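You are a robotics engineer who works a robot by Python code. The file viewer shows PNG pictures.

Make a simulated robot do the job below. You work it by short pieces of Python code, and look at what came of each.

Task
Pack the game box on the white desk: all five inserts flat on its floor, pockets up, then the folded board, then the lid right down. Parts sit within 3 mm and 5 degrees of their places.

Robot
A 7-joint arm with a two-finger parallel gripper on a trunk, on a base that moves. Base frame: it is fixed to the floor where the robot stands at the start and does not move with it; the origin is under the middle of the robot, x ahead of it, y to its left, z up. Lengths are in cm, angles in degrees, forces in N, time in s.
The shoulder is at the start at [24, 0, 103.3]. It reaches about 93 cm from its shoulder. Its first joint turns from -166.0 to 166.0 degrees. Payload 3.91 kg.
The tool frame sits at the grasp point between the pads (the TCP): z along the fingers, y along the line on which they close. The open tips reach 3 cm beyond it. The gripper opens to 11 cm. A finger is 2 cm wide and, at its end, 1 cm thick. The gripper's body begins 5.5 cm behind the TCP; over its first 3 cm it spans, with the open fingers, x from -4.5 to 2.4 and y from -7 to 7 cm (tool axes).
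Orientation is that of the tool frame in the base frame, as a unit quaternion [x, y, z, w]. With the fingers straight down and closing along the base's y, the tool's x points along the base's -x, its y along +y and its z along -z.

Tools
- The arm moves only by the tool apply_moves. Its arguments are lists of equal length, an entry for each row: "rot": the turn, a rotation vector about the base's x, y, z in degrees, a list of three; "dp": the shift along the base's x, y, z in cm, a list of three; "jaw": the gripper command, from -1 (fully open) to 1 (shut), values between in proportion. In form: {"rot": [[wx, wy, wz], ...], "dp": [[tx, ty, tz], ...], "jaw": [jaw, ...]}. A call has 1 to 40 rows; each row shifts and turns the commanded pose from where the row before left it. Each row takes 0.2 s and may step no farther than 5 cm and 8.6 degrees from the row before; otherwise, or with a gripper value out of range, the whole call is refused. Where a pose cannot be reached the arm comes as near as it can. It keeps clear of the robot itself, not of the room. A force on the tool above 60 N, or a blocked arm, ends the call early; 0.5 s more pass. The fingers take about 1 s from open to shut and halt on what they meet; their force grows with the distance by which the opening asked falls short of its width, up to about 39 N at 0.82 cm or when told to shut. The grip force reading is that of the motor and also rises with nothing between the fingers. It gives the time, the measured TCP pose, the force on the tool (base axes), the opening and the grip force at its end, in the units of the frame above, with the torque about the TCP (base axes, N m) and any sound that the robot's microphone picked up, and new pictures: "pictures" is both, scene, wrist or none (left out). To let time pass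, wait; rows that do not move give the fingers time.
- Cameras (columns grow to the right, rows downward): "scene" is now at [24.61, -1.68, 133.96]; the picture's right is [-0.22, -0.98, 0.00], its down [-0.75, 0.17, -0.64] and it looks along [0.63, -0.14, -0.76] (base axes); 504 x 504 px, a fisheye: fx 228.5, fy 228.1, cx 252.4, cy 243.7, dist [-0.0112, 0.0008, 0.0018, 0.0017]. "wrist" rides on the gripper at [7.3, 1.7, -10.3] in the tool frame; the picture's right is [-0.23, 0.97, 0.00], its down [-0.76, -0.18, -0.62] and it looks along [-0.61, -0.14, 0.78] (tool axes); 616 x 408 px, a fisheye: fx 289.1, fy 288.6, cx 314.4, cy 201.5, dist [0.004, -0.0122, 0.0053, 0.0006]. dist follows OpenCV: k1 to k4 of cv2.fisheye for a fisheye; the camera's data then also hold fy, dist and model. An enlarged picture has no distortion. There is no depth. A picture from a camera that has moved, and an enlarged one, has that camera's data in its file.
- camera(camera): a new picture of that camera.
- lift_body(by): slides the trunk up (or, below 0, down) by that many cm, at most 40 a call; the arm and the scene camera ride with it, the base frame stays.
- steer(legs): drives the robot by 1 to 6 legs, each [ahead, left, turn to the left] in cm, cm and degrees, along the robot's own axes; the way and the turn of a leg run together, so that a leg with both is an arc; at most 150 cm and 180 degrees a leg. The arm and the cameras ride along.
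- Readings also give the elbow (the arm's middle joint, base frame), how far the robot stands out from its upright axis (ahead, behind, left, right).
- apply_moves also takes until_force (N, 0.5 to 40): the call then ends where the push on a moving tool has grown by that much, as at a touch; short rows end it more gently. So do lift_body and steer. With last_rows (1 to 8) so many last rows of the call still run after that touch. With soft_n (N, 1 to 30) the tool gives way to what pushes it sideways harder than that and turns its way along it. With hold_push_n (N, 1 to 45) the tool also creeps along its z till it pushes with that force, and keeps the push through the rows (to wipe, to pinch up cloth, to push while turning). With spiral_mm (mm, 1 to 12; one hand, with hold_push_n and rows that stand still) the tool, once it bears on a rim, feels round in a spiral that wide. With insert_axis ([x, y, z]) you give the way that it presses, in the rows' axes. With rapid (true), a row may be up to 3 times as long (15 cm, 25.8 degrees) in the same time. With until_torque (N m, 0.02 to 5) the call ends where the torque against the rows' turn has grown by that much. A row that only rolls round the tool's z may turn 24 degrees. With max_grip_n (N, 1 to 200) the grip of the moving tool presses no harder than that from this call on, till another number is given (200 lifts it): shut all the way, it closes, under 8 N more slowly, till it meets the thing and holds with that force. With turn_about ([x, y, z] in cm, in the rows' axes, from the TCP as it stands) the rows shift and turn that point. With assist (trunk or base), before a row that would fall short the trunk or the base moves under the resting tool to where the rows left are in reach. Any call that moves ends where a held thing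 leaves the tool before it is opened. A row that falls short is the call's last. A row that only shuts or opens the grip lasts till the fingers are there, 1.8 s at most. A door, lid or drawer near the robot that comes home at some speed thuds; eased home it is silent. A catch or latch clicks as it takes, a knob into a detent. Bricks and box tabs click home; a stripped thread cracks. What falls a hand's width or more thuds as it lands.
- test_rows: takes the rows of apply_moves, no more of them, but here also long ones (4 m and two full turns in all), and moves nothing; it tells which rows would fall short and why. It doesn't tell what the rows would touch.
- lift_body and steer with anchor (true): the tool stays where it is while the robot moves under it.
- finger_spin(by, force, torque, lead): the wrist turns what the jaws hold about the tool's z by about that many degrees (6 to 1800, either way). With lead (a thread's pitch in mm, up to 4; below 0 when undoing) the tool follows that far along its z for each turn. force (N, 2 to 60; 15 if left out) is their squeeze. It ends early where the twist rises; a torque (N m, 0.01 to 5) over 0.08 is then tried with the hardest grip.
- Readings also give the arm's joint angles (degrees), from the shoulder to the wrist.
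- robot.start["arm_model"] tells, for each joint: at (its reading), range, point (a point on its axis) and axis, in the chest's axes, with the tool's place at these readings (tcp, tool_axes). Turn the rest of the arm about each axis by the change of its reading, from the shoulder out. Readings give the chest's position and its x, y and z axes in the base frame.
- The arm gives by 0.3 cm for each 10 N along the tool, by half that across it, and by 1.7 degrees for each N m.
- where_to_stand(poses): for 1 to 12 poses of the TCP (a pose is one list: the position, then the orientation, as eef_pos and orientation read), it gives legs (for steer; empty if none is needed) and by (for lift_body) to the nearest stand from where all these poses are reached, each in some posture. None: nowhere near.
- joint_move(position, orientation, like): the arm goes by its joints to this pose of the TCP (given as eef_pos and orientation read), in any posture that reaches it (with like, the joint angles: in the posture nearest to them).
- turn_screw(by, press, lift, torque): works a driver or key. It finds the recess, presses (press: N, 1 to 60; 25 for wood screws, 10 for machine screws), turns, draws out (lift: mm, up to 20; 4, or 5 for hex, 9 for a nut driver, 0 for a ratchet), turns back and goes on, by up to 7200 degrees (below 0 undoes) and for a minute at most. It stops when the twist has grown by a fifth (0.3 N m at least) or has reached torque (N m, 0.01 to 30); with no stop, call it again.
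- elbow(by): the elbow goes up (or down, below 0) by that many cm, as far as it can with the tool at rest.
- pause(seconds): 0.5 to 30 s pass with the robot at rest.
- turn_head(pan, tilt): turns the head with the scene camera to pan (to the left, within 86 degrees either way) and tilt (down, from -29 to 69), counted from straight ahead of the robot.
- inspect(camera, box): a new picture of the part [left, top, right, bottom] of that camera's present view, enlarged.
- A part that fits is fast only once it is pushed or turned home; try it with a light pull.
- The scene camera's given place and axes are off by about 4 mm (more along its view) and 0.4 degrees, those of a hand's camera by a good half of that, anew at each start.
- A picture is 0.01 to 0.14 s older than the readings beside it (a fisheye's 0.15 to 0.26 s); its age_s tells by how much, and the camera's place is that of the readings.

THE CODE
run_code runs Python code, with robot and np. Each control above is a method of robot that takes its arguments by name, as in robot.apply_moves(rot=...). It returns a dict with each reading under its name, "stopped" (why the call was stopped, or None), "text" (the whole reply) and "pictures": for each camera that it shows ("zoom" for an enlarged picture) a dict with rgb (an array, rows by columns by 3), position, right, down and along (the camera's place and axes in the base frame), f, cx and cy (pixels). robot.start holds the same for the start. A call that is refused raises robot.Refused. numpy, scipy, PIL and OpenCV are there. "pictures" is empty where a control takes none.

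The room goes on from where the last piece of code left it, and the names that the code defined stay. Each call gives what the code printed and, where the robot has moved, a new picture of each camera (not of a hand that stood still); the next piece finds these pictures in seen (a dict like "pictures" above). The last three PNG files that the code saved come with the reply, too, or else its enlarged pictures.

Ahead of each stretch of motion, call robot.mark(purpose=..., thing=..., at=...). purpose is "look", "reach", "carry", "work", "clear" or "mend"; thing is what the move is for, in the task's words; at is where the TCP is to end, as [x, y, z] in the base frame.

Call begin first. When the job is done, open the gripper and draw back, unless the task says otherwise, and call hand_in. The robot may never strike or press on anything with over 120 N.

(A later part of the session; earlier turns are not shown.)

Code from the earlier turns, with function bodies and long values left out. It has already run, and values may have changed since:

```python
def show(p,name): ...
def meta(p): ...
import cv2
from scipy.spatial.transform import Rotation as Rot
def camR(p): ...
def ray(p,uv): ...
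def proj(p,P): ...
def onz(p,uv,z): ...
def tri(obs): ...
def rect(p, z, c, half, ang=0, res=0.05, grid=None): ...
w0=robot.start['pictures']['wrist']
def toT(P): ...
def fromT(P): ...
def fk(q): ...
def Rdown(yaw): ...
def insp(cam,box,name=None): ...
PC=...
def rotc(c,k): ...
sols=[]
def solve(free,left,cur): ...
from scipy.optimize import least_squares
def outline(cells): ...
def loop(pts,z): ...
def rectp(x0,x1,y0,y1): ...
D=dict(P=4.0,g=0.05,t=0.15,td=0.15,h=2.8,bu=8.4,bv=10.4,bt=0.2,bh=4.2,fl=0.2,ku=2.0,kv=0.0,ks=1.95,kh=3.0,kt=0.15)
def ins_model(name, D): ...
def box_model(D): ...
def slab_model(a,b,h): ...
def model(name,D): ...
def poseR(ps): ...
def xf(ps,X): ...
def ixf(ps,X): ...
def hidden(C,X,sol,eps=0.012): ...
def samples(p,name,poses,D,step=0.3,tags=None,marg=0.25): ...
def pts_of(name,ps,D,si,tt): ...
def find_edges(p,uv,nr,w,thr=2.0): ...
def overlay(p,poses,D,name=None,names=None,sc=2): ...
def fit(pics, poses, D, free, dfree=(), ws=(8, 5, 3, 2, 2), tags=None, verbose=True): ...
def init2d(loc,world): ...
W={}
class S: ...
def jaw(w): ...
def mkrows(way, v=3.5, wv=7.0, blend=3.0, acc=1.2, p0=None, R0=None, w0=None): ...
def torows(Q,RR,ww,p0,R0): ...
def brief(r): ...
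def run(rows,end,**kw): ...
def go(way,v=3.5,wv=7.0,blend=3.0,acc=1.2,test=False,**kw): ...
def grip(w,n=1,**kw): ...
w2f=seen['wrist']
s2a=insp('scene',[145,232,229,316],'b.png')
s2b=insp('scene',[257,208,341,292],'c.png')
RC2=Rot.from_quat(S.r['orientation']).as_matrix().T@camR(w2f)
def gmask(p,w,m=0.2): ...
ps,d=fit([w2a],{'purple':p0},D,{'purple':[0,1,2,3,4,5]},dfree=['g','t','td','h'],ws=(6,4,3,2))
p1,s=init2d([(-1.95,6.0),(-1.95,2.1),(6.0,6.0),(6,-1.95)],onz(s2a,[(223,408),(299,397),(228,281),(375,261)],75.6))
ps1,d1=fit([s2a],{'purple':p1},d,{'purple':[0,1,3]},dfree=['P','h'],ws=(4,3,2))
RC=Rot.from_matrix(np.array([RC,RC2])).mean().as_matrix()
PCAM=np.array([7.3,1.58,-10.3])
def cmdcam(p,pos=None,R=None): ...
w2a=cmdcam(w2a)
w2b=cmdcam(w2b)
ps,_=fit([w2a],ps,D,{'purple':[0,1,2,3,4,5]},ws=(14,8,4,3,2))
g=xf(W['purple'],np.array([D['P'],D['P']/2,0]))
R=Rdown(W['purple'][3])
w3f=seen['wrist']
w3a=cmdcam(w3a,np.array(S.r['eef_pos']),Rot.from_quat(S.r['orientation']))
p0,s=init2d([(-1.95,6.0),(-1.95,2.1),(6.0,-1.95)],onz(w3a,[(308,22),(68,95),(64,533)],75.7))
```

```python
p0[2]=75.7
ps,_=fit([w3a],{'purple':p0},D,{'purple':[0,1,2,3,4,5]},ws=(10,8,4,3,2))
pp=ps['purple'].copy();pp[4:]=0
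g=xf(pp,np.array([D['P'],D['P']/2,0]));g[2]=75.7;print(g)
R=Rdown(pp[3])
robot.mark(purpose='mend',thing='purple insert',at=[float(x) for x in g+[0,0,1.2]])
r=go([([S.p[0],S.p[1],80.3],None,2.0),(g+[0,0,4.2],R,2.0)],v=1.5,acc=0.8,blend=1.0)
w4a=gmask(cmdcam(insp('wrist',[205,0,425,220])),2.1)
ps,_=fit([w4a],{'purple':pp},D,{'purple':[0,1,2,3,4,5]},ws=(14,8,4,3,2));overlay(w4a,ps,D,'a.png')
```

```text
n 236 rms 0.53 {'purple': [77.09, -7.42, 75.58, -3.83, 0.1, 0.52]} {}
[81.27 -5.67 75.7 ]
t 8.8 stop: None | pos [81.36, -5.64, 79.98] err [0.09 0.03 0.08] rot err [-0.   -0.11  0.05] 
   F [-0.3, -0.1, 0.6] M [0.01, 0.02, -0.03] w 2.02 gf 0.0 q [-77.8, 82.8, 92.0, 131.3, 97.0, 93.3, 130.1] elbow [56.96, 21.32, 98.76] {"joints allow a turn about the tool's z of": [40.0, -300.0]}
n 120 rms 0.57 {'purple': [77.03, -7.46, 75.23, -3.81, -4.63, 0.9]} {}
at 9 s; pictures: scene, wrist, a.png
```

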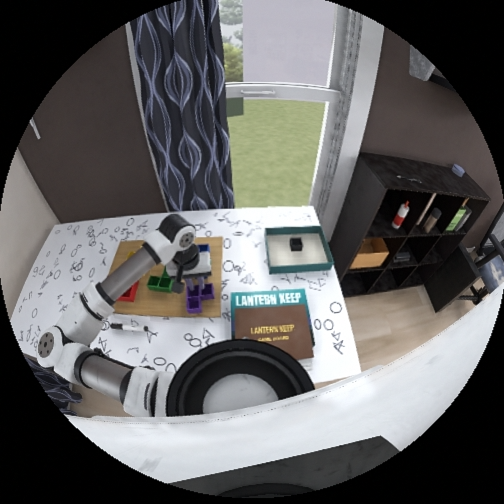

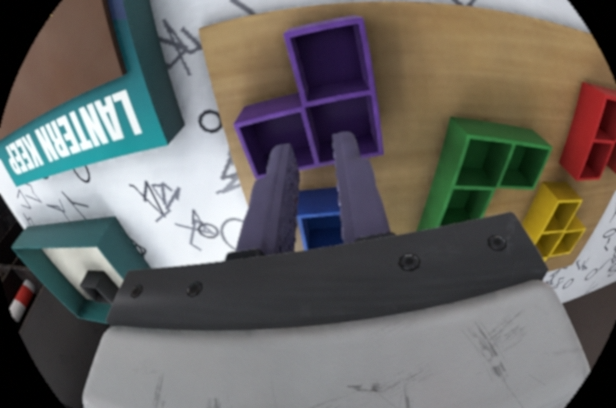

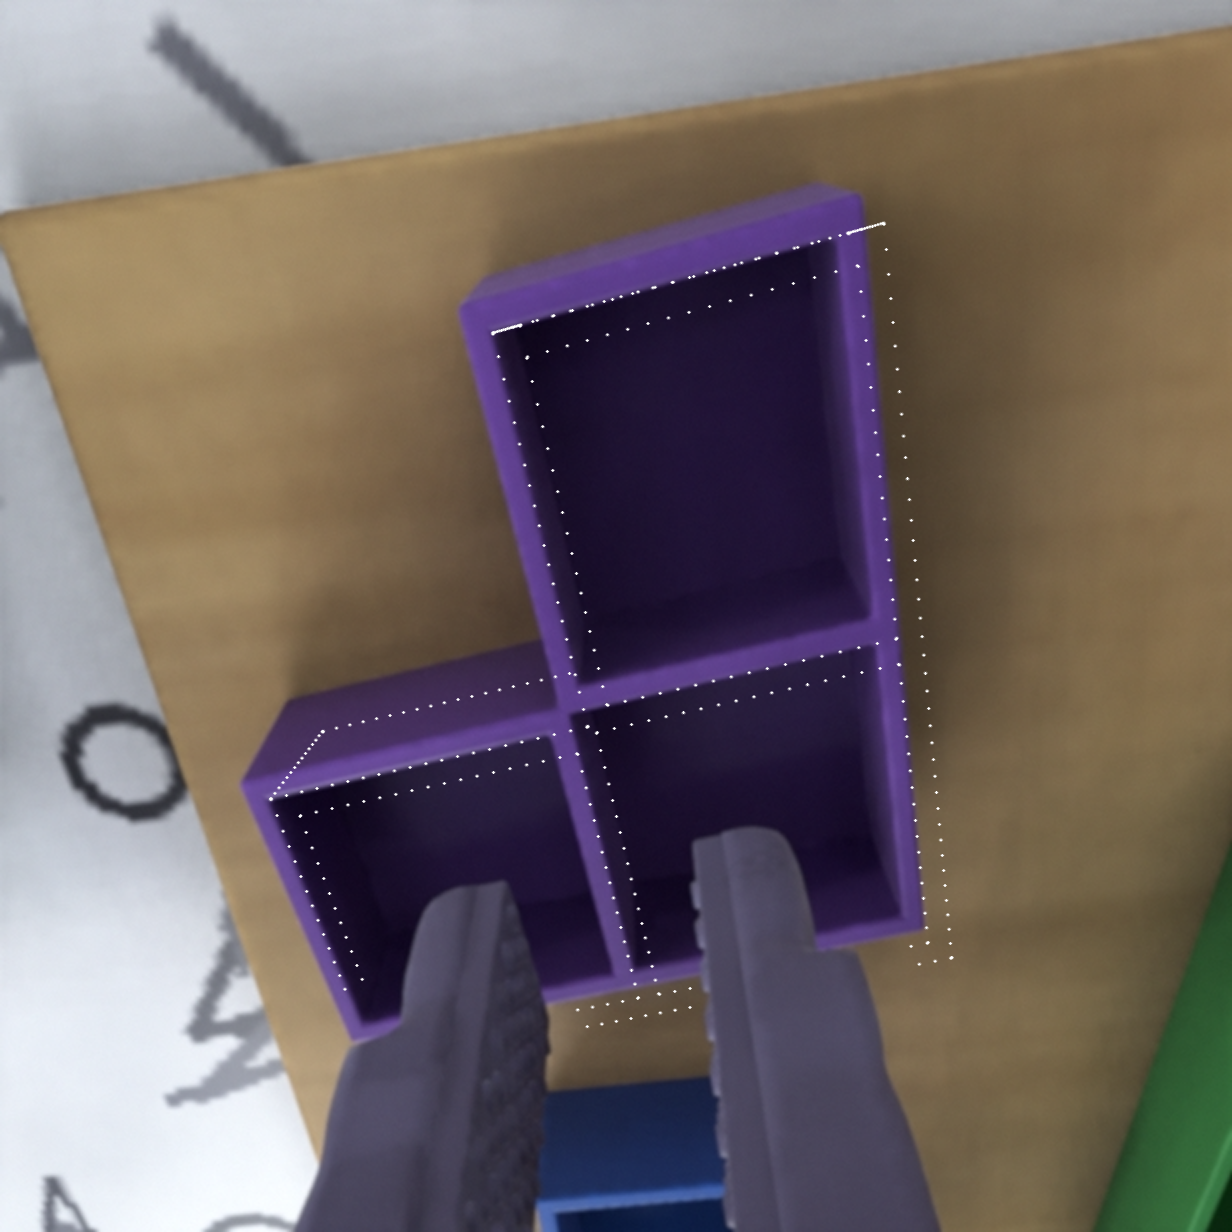

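```python
def grads(p,sig=1.3):
    k='gr%.1f'%sig
    if k not in p:
        f=cv2.GaussianBlur(p['rgb'].astype(np.float32),(0,0),sig)
        gx=cv2.Sobel(f,cv2.CV_32F,1,0)/8;gy=cv2.Sobel(f,cv2.CV_32F,0,1)/8
        G=np.stack([(gx*gx).sum(2),(gx*gy).sum(2),(gy*gy).sum(2)],2)
        if p.get('mask') is not None: G[p['mask']]=0
        p[k]=G
    return p[k]
def coarse(pics,poses,D,name,rx=0.7,sx=0.05,yaws=(-1,0,1),zs=(-.15,0,.15),tags=None):
    best=(-1,None);o=np.arange(-rx,rx+1e-6,sx);O=np.stack(np.meshgrid(o,o,np.array(zs,float)),-1).reshape(-1,3)
    sm=[samples(p,name,poses,D,0.5,tags=tags) for p in pics]
    for y in yaws:
        ps=np.array(poses[name],float);ps[3]+=y;sc=0
        for p,(si,tt) in zip(pics,sm):
            if len(si)==0: continue
            X=pts_of(name,ps,D,si,tt);uv=proj(p,X);tg=proj(p,pts_of(name,ps,D,si,tt+1e-3))-uv;tg/=np.linalg.norm(tg,axis=1)[:,None];nx,ny=-tg[:,1],tg[:,0]
            G=grads(p);H,Wd=G.shape[:2];U=np.clip(proj(p,(X[None]+O[:,None]).reshape(-1,3)).round().astype(int),0,[Wd-1,H-1]);g=G[U[:,1],U[:,0]].reshape(len(O),len(X),3)
            m=np.sqrt(np.maximum(g[...,0]*nx*nx+2*g[...,1]*nx*ny+g[...,2]*ny*ny,0));sc=sc+np.sqrt(np.minimum(m,25)).sum(1)
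        k=sc.argmax()
        if sc[k]>best[0]: q=ps.copy();q[:3]+=O[k];best=(sc[k],q)
    out=dict(poses);out[name]=best[1];return out
def locate(pics,poses,name,dof=(0,1,2,3),dfree=(),tags=None,**kw):
    ps=coarse(pics,poses,D,name,tags=tags,**kw);ps,d=fit(pics,ps,D,{name:list(dof)},dfree=dfree,ws=(4,3,3,2),tags=tags);return ps
ps=locate([w4a],{'purple':pp},'purple',dof=range(6));overlay(w4a,ps,D,'a.png')
ps=locate([w4a],{'purple':pp},'purple');W['purple']=ps['purple']
g=xf(W['purple'],np.array([D['P'],D['P']/2,0]));print(g,S.p)
```

```text
n 239 rms 0.43 {'purple': [76.69, -7.69, 75.51, -3.95, 0.32, 0.31]} {}
n 237 rms 0.52 {'purple': [76.69, -7.68, 75.51, -4.03, 0.0, 0.0]} {}
[80.87 -5.95 75.51] [81.27 -5.67 79.9 ]
at 9 s; pictures: a.png
```

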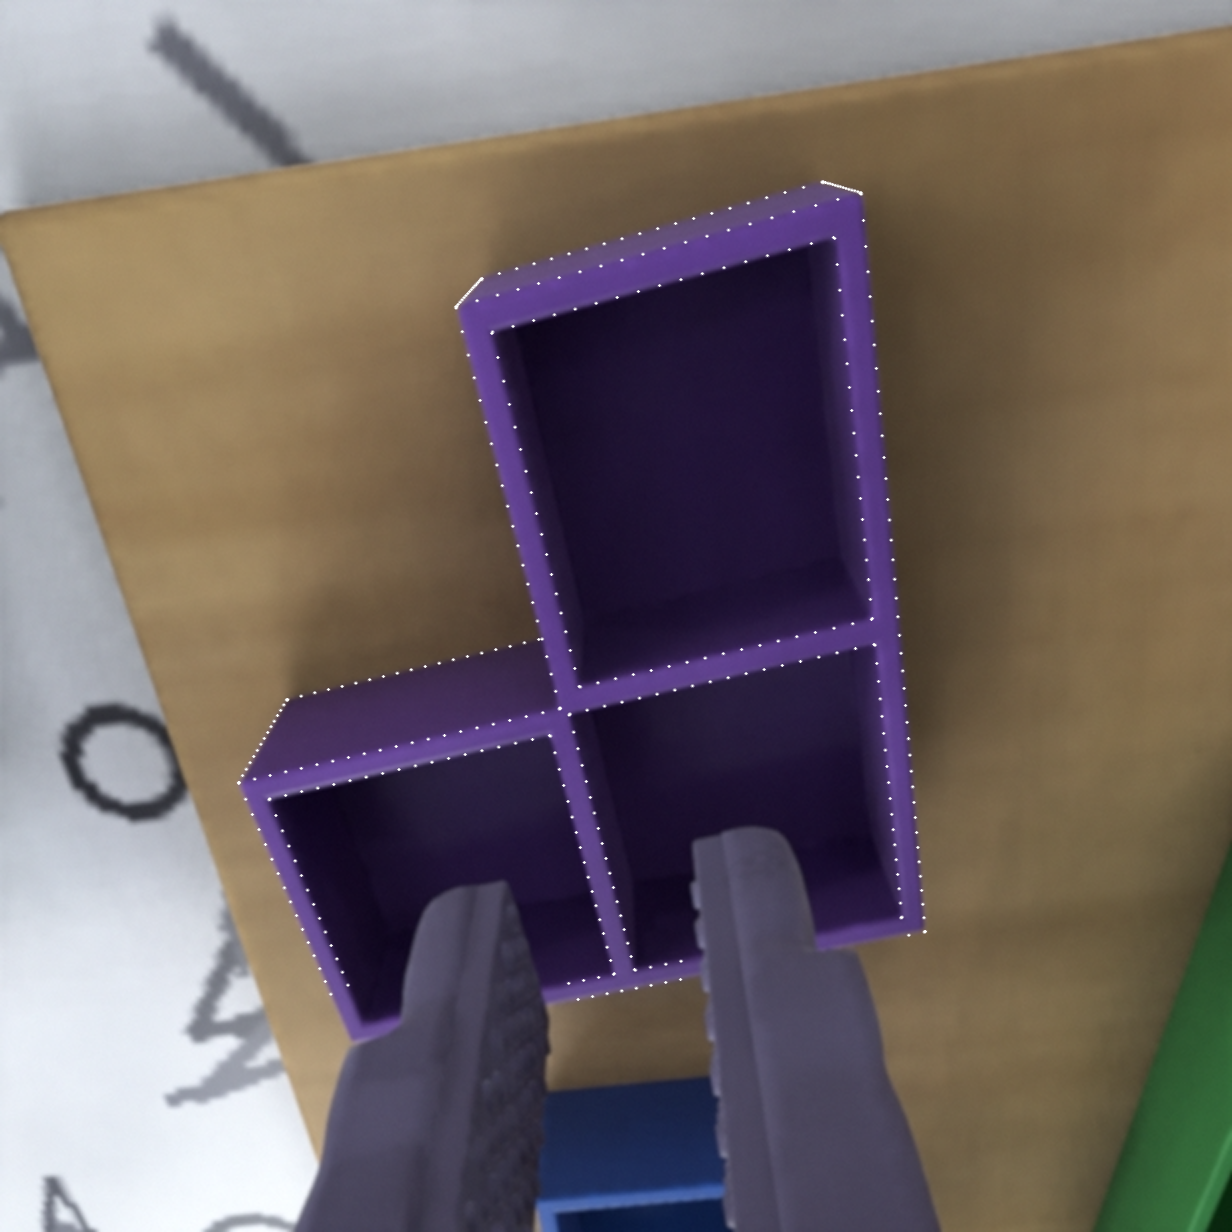

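```python
R=Rdown(W['purple'][3])
robot.mark(purpose='reach',thing='purple insert',at=[float(x) for x in g+[0,0,1.2]])
r=go([(g+[0,0,3.4],R,2.0),(g+[0,0,1.2],R,1.6)],v=0.8,acc=0.8,blend=0.5,until_force=5)
if not r['stopped']:
    r=grip(0,max_grip_n=20)
    w5a=gmask(cmdcam(insp('wrist',[195,0,435,240])),0.3)
    ps=locate([w5a],{'purple':W['purple']},'purple',dof=range(6));overlay(w5a,ps,D,'a.png')
```

```text
t 10.5 stop: None | pos [80.97, -6.16, 76.8] err [ 0.1  -0.21  0.09] rot err [ 0.23 -0.12 -0.22] 
   F [0.5, 0.1, -0.3] M [-0.02, -0.01, -0.01] w 1.72 gf 0.0 q [-78.0, 81.1, 96.7, 131.4, 101.3, 90.9, 130.2] elbow [57.21, 20.98, 97.67] {"joints allow a turn about the tool's z of": [40.0, -310.0]}
t 12.2 stop: None | pos [80.89, -6.14, 76.83] err [ 0.02 -0.19  0.12] rot err [ 0.23 -0.12 -0.22] 
   F [0.6, -0.7, -0.7] M [-0.03, 0.01, -0.04] w 0.21 gf 20.1 q [-77.9, 81.1, 96.8, 131.5, 101.3, 90.9, 130.1] elbow [57.21, 20.98, 97.67] {'mean force': [0.06, 0.15, 0.07], "joints allow a turn about the tool's z of": [40.0, -310.0]}
n 208 rms 0.49 {'purple': [76.92, -7.7, 75.39, -4.1, 0.24, 0.2]} {}
at 12 s; pictures: scene, wrist, a.png
```

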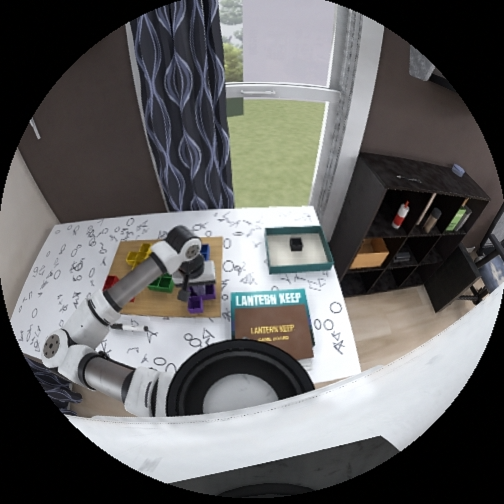

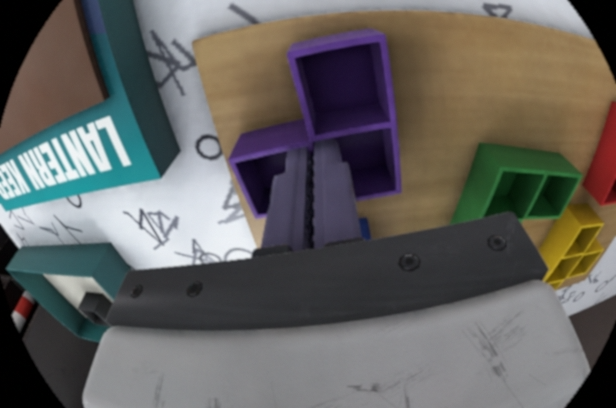

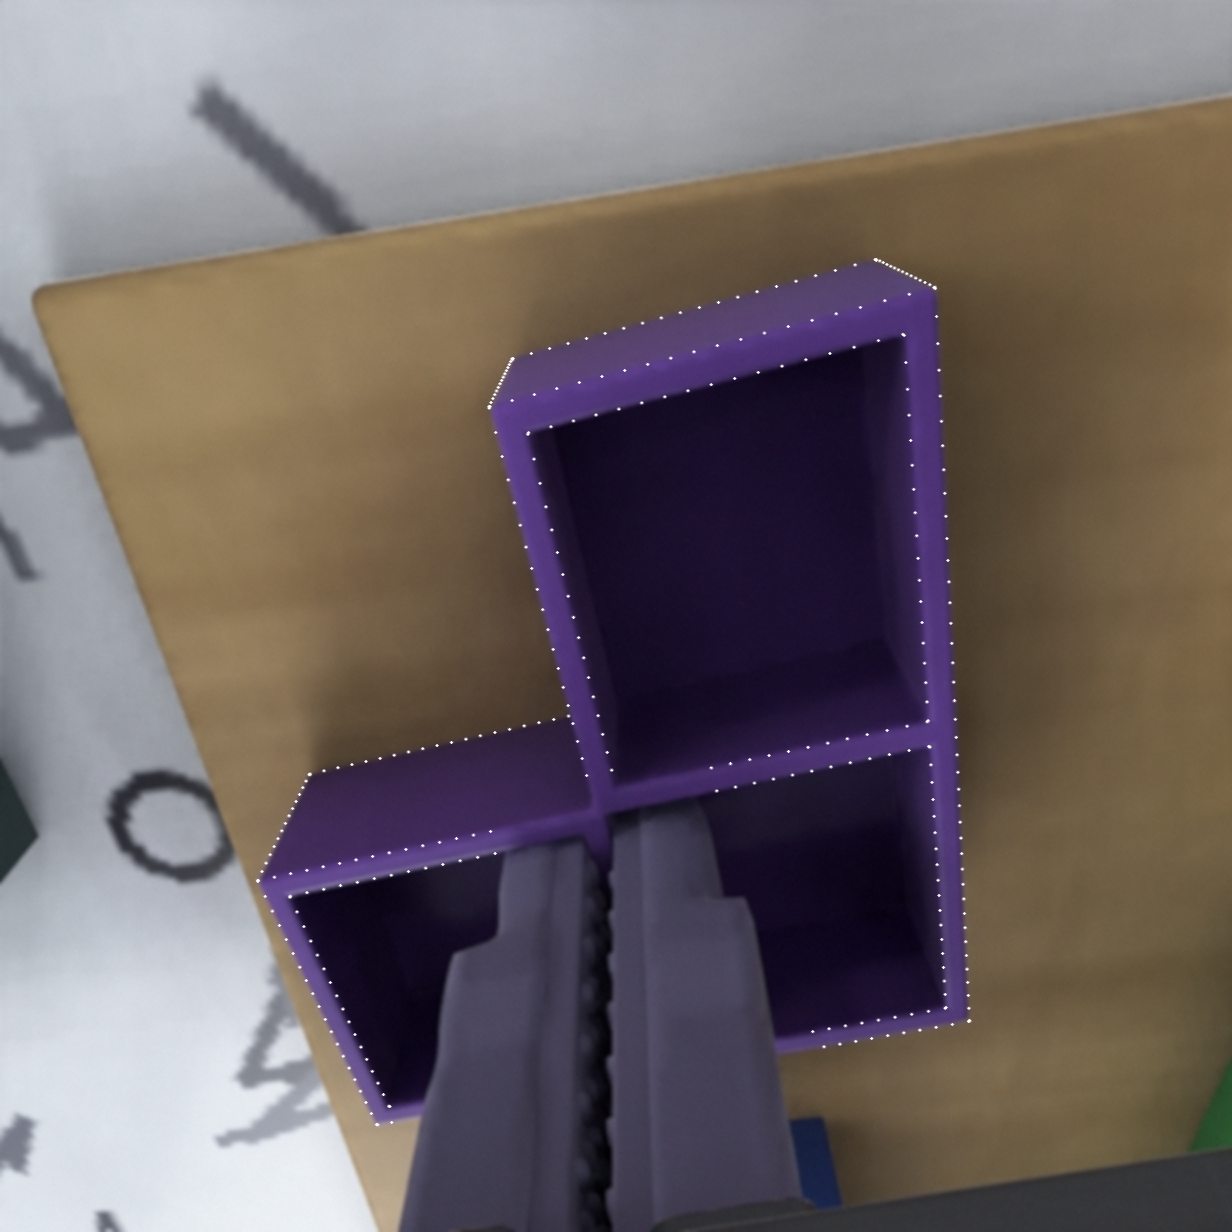

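```python
def T4(p,R):
    T=np.eye(4);T[:3,:3]=R;T[:3,3]=p;return T
def Tps(ps): return T4(ps[:3],poseR(ps))
def psT(T): return np.r_[T[:3,3],Rot.from_matrix(T[:3,:3]).as_euler('ZYX',degrees=True)]
def Ttool(): return T4(S.p,S.R.as_matrix())
SOL=sols[0];TG={}
for n,(k,c) in SOL.items():
    c0=rotc(PC[n],k);TG[n]=(c[0][0]-c0[0][0],c[0][1]-c0[0][1],k*90)
print(TG)
def place_T(name,box,dz=0,off=(0,0)):
    i,j,a=TG[name];return Tps(box)@Tps([(i-1.5)*D['P']+off[0],(j-2)*D['P']+off[1],-D['bh']+D['fl']+D['h']+dz,a,0,0])
def tool_for(T): 
    M=T@np.linalg.inv(S.hold);return M[:3,3],Rot.from_matrix(M[:3,:3])
S.hold=np.linalg.inv(Ttool())@Tps(ps['purple']);print('divider in tool',S.hold@[D['P'],D['P']/2,0,1])
W['box']=np.array([91.2,-39.7,75.9,-9.3,0,0])
p,R=tool_for(place_T('purple',W['box'],6.2));print(p)
way=[(S.p+[0,0,7],None,0),(p+[0,0,0],R,0)]
go(way,test=True)
robot.mark(purpose='carry',thing='purple insert',at=[float(x) for x in p-[0,0,6.2]])
r=go(way,blend=3)
```

```text
{'green': (0, 0, 0), 'yellow': (1, 1, 90), 'red': (0, 4, 270), 'purple': (2, 0, 0), 'blue': (3, 2, 90)}
divider in tool [-0.24 -0.    1.33  1.  ]
[ 95.98 -46.63  82.32]
18 every row is in reach
t 16.2 stop: None | pos [96.08, -46.77, 82.18] err [ 0.1  -0.14 -0.14] rot err [-0.34  0.14  0.16] 
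   F [-0.4, -0.6, -0.3] M [0.01, -0.01, 0.0] w 0.21 gf 20.5 q [-5.2, 86.8, 87.3, 78.2, 93.7, 91.5, 116.0] elbow [82.25, -13.08, 101.51] {"joints allow a turn about the tool's z of": [50.0, -290.0]}
at 16 s; pictures: scene, wrist
```

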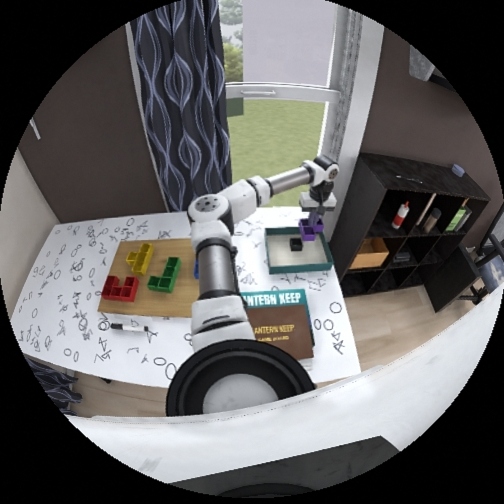

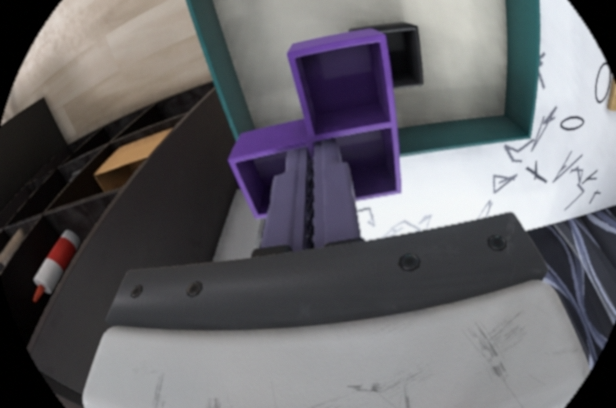

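```python
def wpics(w=0.3,boxes=([175,0,415,240],[340,0,560,220])):
    return [gmask(cmdcam(insp('wrist',b)),w) for b in boxes]
w6=wpics();s6=insp('scene',[257,198,341,282],'c.png')
ps={'purple':psT(Ttool()@S.hold),'box':W['box']}
ps=locate(w6,ps,'purple',dof=range(6),rx=.2)
ps=locate(w6,ps,'box',rx=1.2,sx=.08,zs=(-.4,-.2,0,.2,.4))
ps,d=fit(w6,ps,D,{'box':range(6)},dfree=['bu','bv','ks','kh','fl','bt'],ws=(5,4,3,2))
overlay(w6[0],ps,d,'a.png');overlay(w6[1],ps,d,'b.png')
```

```text
n 303 rms 0.49 {'purple': [91.88, -48.01, 81.01, -9.45, 0.05, -0.09]} {}
n 383 rms 0.62 {'box': [91.48, -40.53, 76.32, -9.95, 0.0, 0.0]} {}
n 451 rms 0.33 {'box': [91.7, -40.39, 75.2, -9.77, 0.21, 0.65]} {'bu': 8.915, 'bv': 11.134, 'ks': 2.034, 'kh': 3.617, 'fl': 0.283, 'bt': 0.278}
at 16 s; pictures: c.png, a.png, b.png
```

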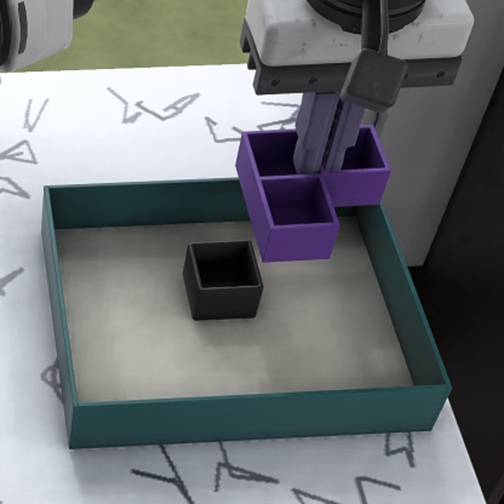

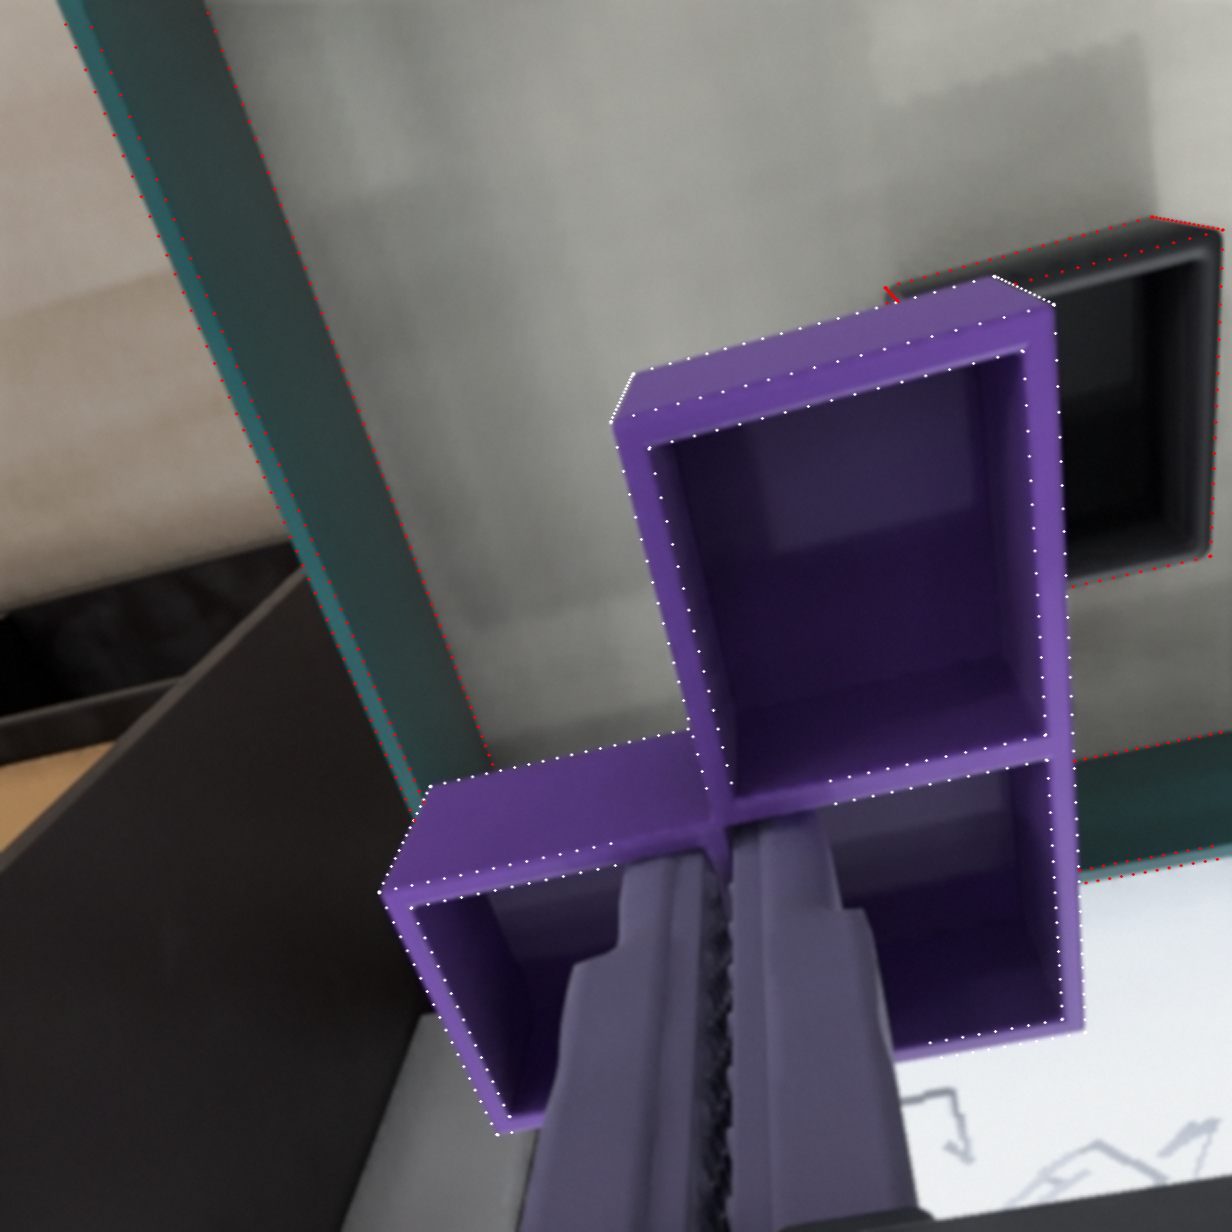

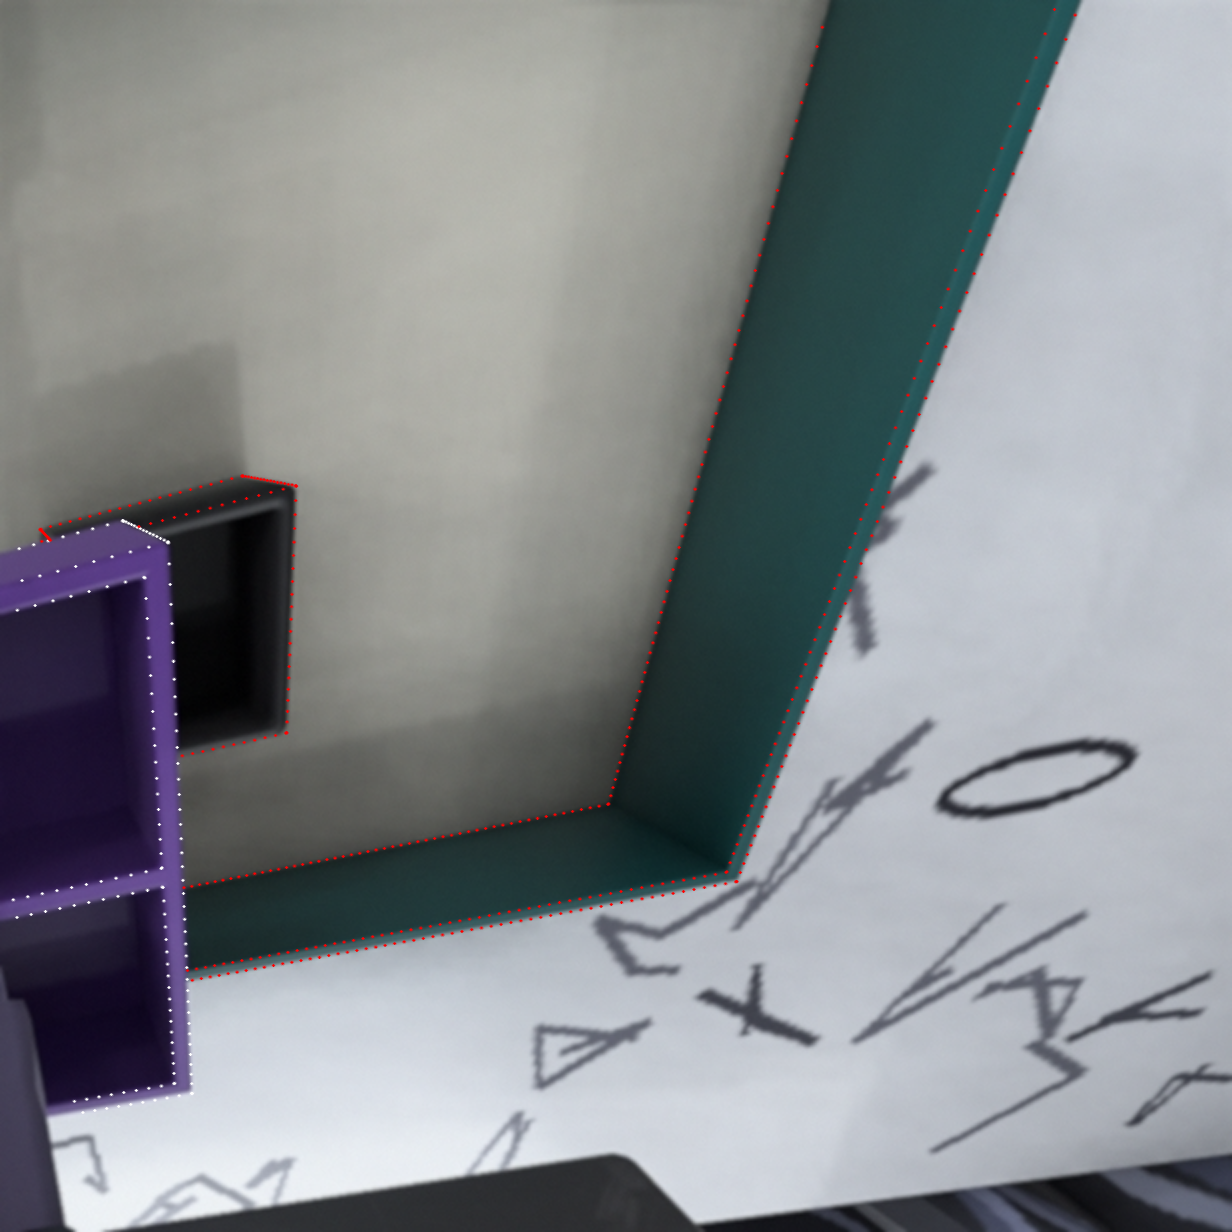

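```python
def movecam(p,x):
    q=dict(p);M=Rot.from_rotvec(np.radians(x[3:6])).as_matrix()@camR(p);q['position']=p['position']+x[:3];q['right'],q['down'],q['along']=M.T;return q
def fit2(fixed,groups,poses,D,free,dfree=(),ws=(4,3,2,2),tags=None,tie=None,verbose=True):
    poses={k:np.array(v,float) for k,v in poses.items()};D=dict(D);groups=[list(g) for g in groups]
    def unpack(x):
        ps={k:v.copy() for k,v in poses.items()};d=dict(D);c=0
        for n,ix in free.items(): ix=list(ix);ps[n][ix]=x[c:c+len(ix)];c+=len(ix)
        for k in dfree: d[k]=x[c];c+=1
        if tie: tie(d)
        pl=list(fixed);gl=[]
        for g in groups: gl.append([movecam(p,x[c:c+6]) for p in g]);pl+=gl[-1];c+=6
        return ps,d,pl,gl
    for w in ws:
        obs=[]
        for k,p in enumerate(list(fixed)+sum(groups,[])):
            for n in free:
                if n in p.get('skip',()): continue
                si,tt=samples(p,n,{a:b for a,b in poses.items() if a not in p.get('skip',())},D,tags=tags)
                if len(si)==0: continue
                uv=proj(p,pts_of(n,poses[n],D,si,tt));tg=proj(p,pts_of(n,poses[n],D,si,tt+1e-3))-uv;tg/=np.linalg.norm(tg,axis=1)[:,None];nr=np.stack([-tg[:,1],tg[:,0]],1)
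                e,ok,g=find_edges(p,uv,nr,w)
                if ok.any(): obs.append((k,n,si[ok],tt[ok],e[ok],nr[ok],np.minimum(g[ok]/12,1)))
        x0=np.array([poses[n][i] for n,ix in free.items() for i in ix]+[D[k] for k in dfree]+[0.]*6*len(groups))
        def res(x):
            ps,d,pl,_=unpack(x)
            return np.concatenate([((proj(pl[k],pts_of(n,ps[n],d,si,tt))-e)*nr).sum(1)*wt for k,n,si,tt,e,nr,wt in obs]+[(x-x0)*0.3])
        s=least_squares(res,x0,loss='cauchy',f_scale=max(w/4,.5));poses,D,_,groups=unpack(s.x)
    if verbose: print('n',len(s.fun),'rms %.2f'%np.sqrt(np.mean(s.fun**2)),{n:poses[n].round(2).tolist() for n in free},{k:round(float(D[k]),3) for k in dfree})
    return poses,D,groups
D.update(P=4.2,g=0.057,t=0.29,td=0.29,h=2.96,bu=8.72,bv=10.85,bt=0.27,bh=4.45,ku=2.1,ks=2.0,kh=3.5,fl=0.44)
def rescale(ps,c,s): q=np.array(ps,float);q[:3]=c+(q[:3]-c)*s;return q
c=w6[0]['position'];ps={'purple':rescale(ps['purple'],c,4.2/4.05),'box':rescale(ps['box'],c,10.85/11.134)}
ps,_=fit(w6,ps,D,{'purple':range(6),'box':range(6)},ws=(5,4,3,2))
# scene camera into this frame
q=locate([s6],{'box':rescale([90.69,-40.28,76,-9.08,0,0],s6['position'],10.85/10.546)},'box',dof=range(6),rx=.3)
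M=Tps(ps['box'])@np.linalg.inv(Tps(q['box']))
def xcam(p,M):
    q=dict(p);q['position']=M[:3,:3]@p['position']+M[:3,3];q['right'],q['down'],q['along']=(M[:3,:3]@camR(p)).T;return q
s6x=xcam(s6,M);s2x=xcam(s2b,M);s2x['skip']=('purple',)
ps3,d3,gl=fit2(w6,[[s6x],[s2x]],ps,D,{'purple':range(6),'box':range(6)},dfree=['bu','bv','bh','ks','kh','fl','bt','ku','g','t','td','h'],ws=(5,4,3,2,2))
print(gl[0][0]['position'],s6['position'],np.degrees(Rot.from_matrix(camR(gl[0][0])@camR(s6).T).as_rotvec()))
overlay(gl[0][0],ps3,d3,'a.png');overlay(w6[0],ps3,d3,'b.png')
print(psT(np.linalg.inv(Tps(ps3['box']))@Tps(ps3['purple'])))
```

```text
n 745 rms 0.49 {'purple': [91.99, -48.16, 80.58, -9.47, 0.02, -0.11], 'box': [91.58, -40.42, 75.68, -9.87, 0.09, 0.32]} {}
n 823 rms 0.39 {'box': [92.02, -41.02, 74.29, -8.99, 0.25, 0.23]} {}
n 2657 rms 0.37 {'purple': [92.0, -48.16, 80.58, -9.46, 0.31, -0.22], 'box': [91.58, -40.44, 75.67, -9.78, 0.22, 0.44]} {'bu': 8.736, 'bv': 10.847, 'bh': 4.403, 'ks': 2.011, 'kh': 3.465, 'fl': 0.412, 'bt': 0.265, 'ku': 2.103, 'g': 0.061, 't': 0.275, 'td': 0.285, 'h': 2.958}
[ 46.35 -13.66 135.39] [ 46.65 -14.65 134.09] [ 0.19 -0.21 -0.77]
[ 1.71 -7.51  4.98  0.32  0.1  -0.66]
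at 16 s; pictures: a.png, b.png
```

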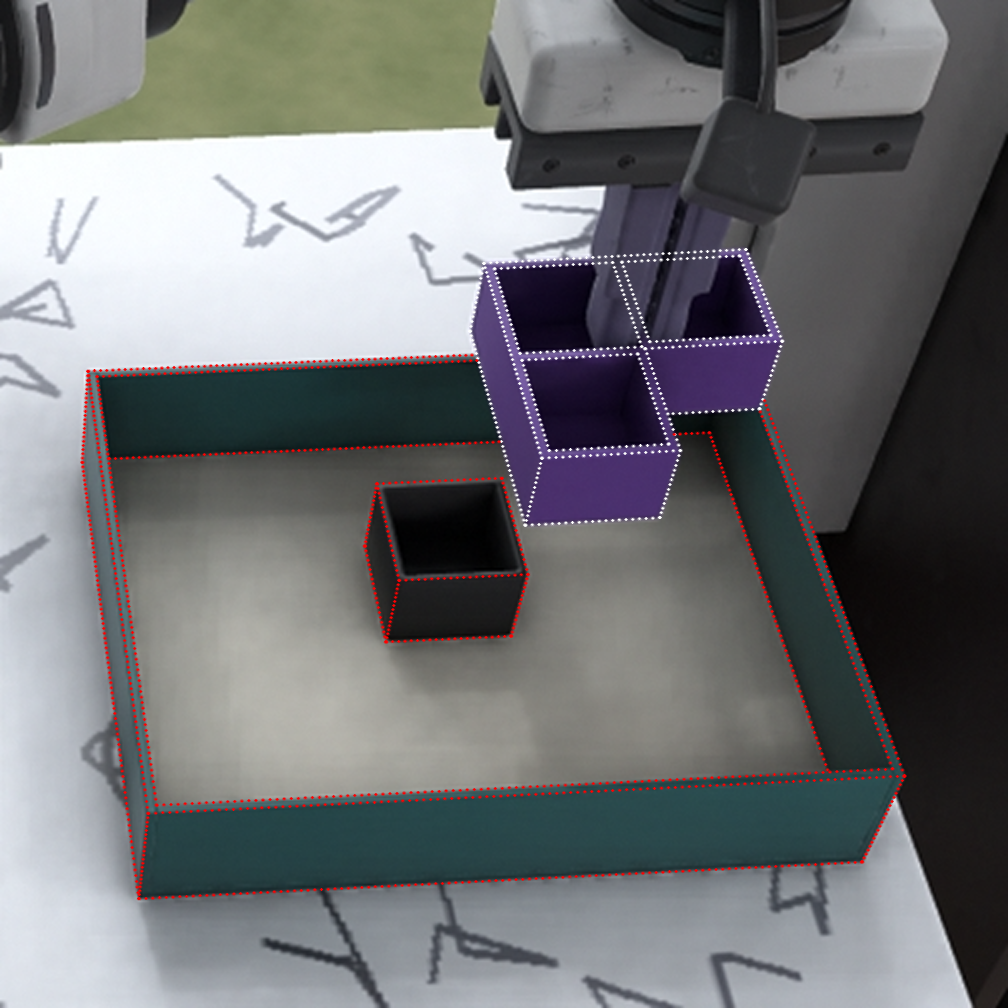

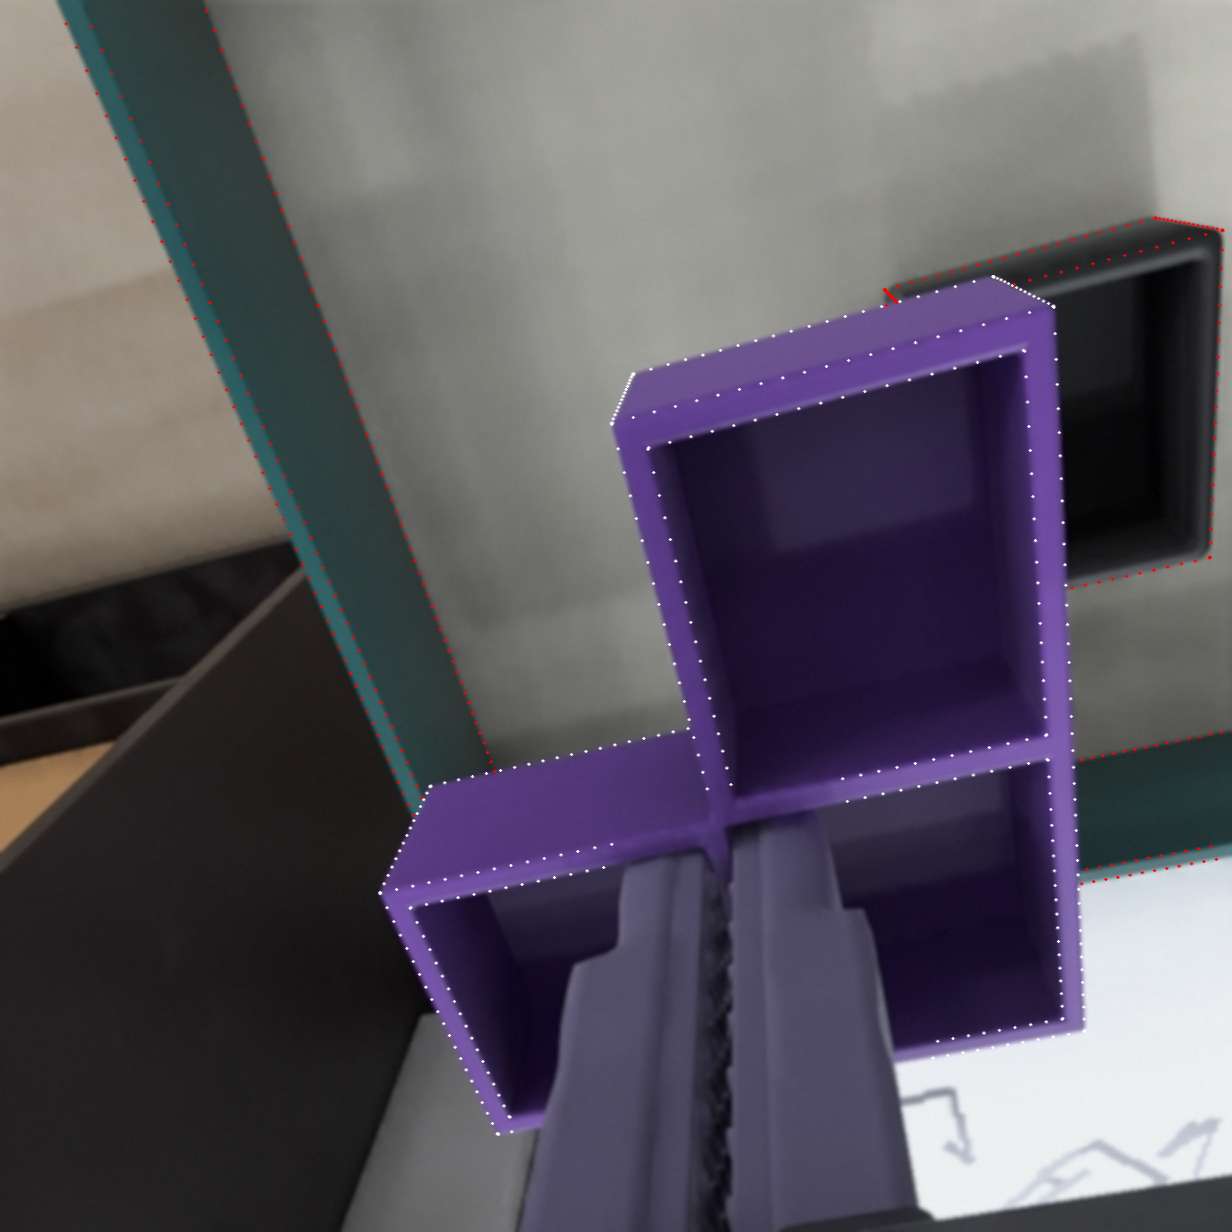

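```python
k=4.14/4.2;D={a:float(b*k) for a,b in d3.items()}
ps={n:rescale(v,c,k) for n,v in ps3.items()}
SM=None
def scene_fix(p,q): return T4(q['position'],camR(q))@np.linalg.inv(T4(p['position'],camR(p)))
q=dict(gl[0][0]);q['position']=c+(q['position']-c)*k;SM=scene_fix(s6,q)
W['box']=ps['box'];S.hold=np.linalg.inv(Ttool())@Tps(ps['purple']);print('divider in tool',S.hold@[D['P'],D['P']/2,0,1])
IN={}   # poses of packed inserts in the box frame
def measure(name,w=0.3,boxes=([175,0,415,240],[340,0,560,220]),rx=0.5,sbox=[257,198,341,282]):
    wp=wpics(w,boxes)
    def full(ps):
        ps=dict(ps)
        for n,T in IN.items(): ps[n]=psT(Tps(ps['box'])@T)
        return ps
    ps=full({name:psT(Ttool()@S.hold),'box':W['box']})
    ps=locate(wp,ps,name,dof=range(6),rx=.2)
    ps=full(coarse(wp,ps,D,'box',rx=rx,sx=.06,zs=(-.3,-.15,0,.15,.3)))
    ps,_=fit(wp,ps,D,{'box':range(6)},ws=(5,4,3,2));ps=full(ps)
    W['box']=ps['box'];S.hold=np.linalg.inv(Ttool())@Tps(ps[name])
    e=psT(np.linalg.inv(Tps(ps['box']))@Tps(ps[name]))-psT(place_T(name,np.zeros(6)));e[3]=(e[3]+180)%360-180
    print('off its place (box frame):',e)
    overlay(wp[0],ps,D,'a.png');S.wp=wp;S.ps=ps;S.sp=insp('scene',sbox,'c.png');return ps
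p,R=tool_for(place_T('purple',W['box'],4.35))
r=go([(p+[0,0,.9],R,0),(p,R,0)],v=0.8,acc=0.5,blend=0.5)
ps=measure('purple')
```

```text
divider in tool [-0.41 -0.04  1.6   1.  ]
t 17.2 stop: None | pos [96.37, -47.69, 80.79] err [ 0.16 -0.1   0.03] rot err [-0.2   0.05  0.14] 
   F [-0.3, 0.5, -0.5] M [0.01, 0.04, -0.01] w 0.21 gf 20.7 q [-3.3, 86.1, 88.4, 76.0, 94.6, 90.7, 116.7] elbow [82.13, -14.72, 100.99] {"joints allow a turn about the tool's z of": [50.0, -290.0]}
n 311 rms 0.41 {'purple': [92.19, -49.03, 79.17, -9.75, 0.25, 0.52]} {}
n 406 rms 0.50 {'box': [91.51, -40.55, 75.57, -9.62, 0.22, 0.35]} {}
off its place (box frame): [-0.    0.05  4.67 -0.13  0.03  0.18]
at 17 s; pictures: scene, wrist, a.png, c.png
```

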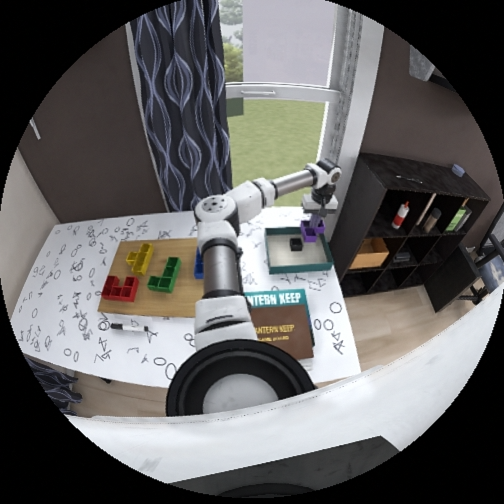

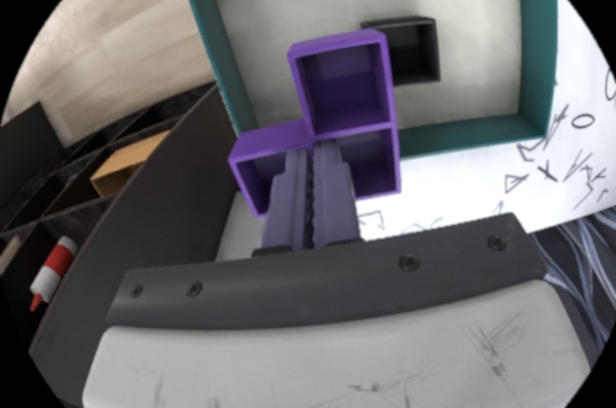

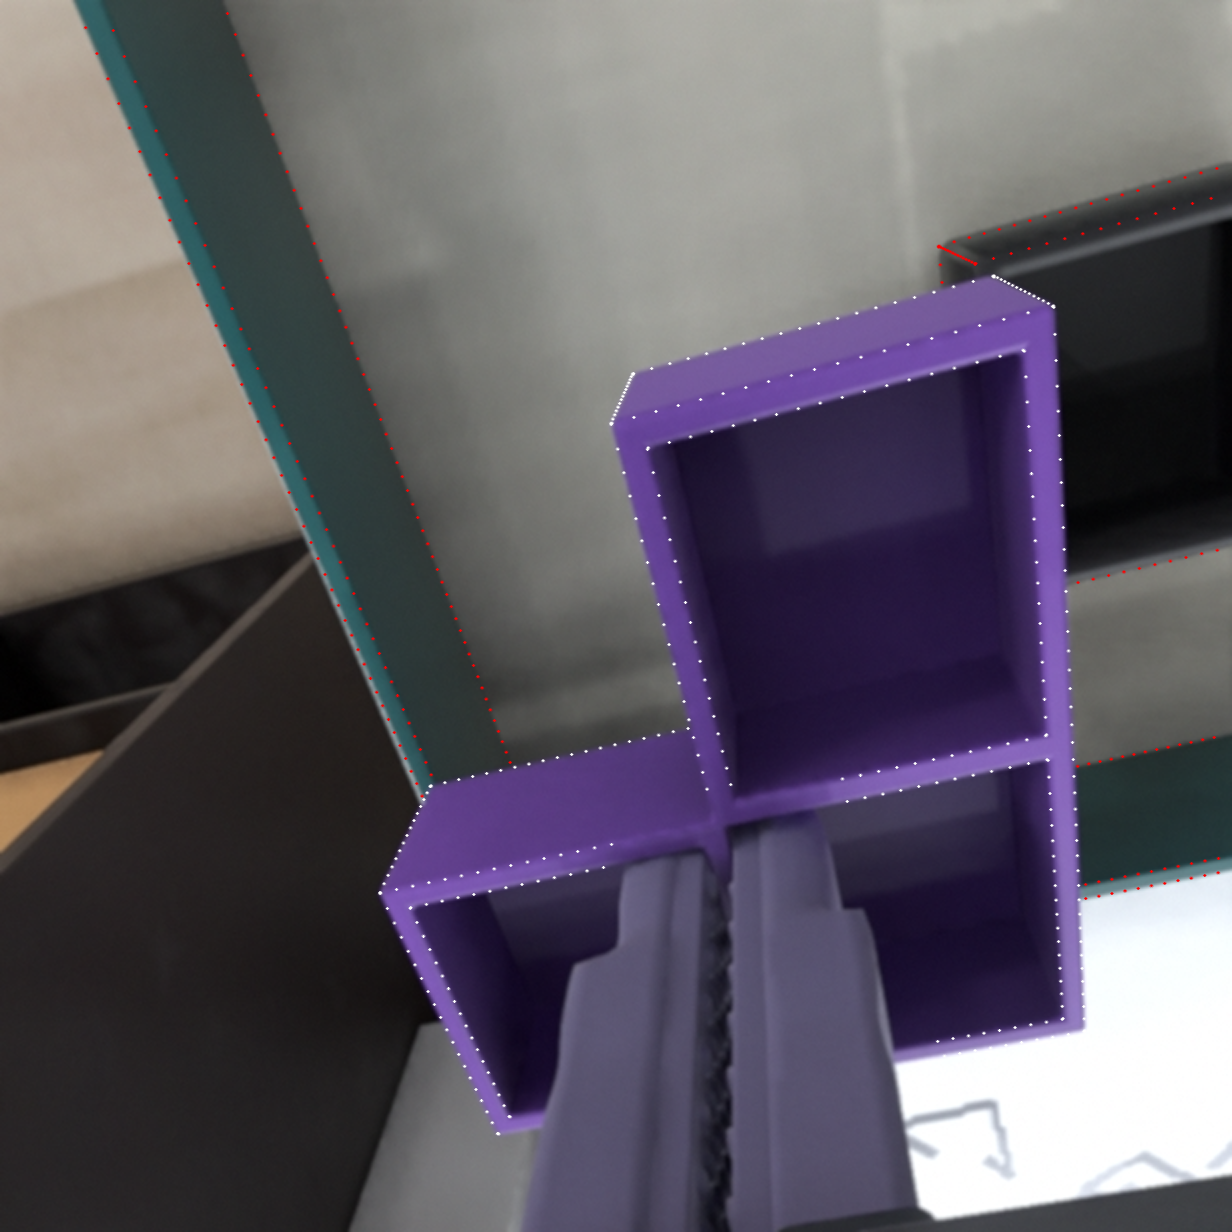

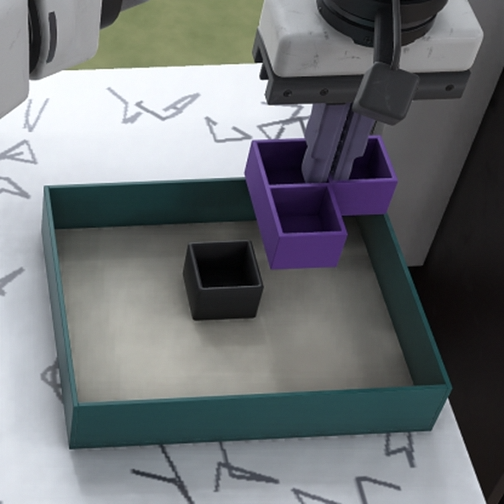

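```python
def lower(name,off=(0,0),extra=0.15,f=3,v=0.45):
    p1,R=tool_for(place_T(name,W['box'],4.15,off));p2,_=tool_for(place_T(name,W['box'],-extra,off));p2[:2]=p1[:2]
    way=([(p1,R,0)] if S.p[2]>p1[2] else [])+[(p2,R,0)]
    return go(way,v=v,acc=v,blend=0.2,until_force=f)
r=lower('purple')
ps=measure('purple')
```

```text
STOPPED stopped in row 12: the force on the tool changed by as much as was asked; the commanded pose now lies on the row's line, as far along as the tool got aim was [ 96.2  -47.63  75.94]
t 20.2 stop: stopped in row 12: the force on the tool changed by as much as was asked; the commanded pose now lies on the row's line, as far along as the tool got | pos [96.21, -47.72, 76.31] err [0. 0. 0.] rot err [-0.02  0.05  0.01] 
   F [-0.6, 0.5, -0.1] M [-0.03, 0.05, 0.0] w 0.21 gf 20.4 q [-3.0, 83.0, 91.2, 75.0, 96.8, 87.2, 117.1] elbow [81.92, -14.68, 99.19] {"joints allow a turn about the tool's z of": [50.0, -290.0], 'stopped in row 12': "the force on the tool changed by as much as was asked; the commanded pose now lies on the row's line, as far along as the tool got"}
n 312 rms 0.36 {'purple': [92.2, -49.17, 74.72, -9.6, 0.17, 0.2]} {}
n 413 rms 0.66 {'box': [91.6, -40.66, 75.7, -9.51, 0.01, 0.07]} {}
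off its place (box frame): [-0.07 -0.01  0.05 -0.09  0.17  0.13]
at 20 s; pictures: scene, wrist, a.png, c.png
```

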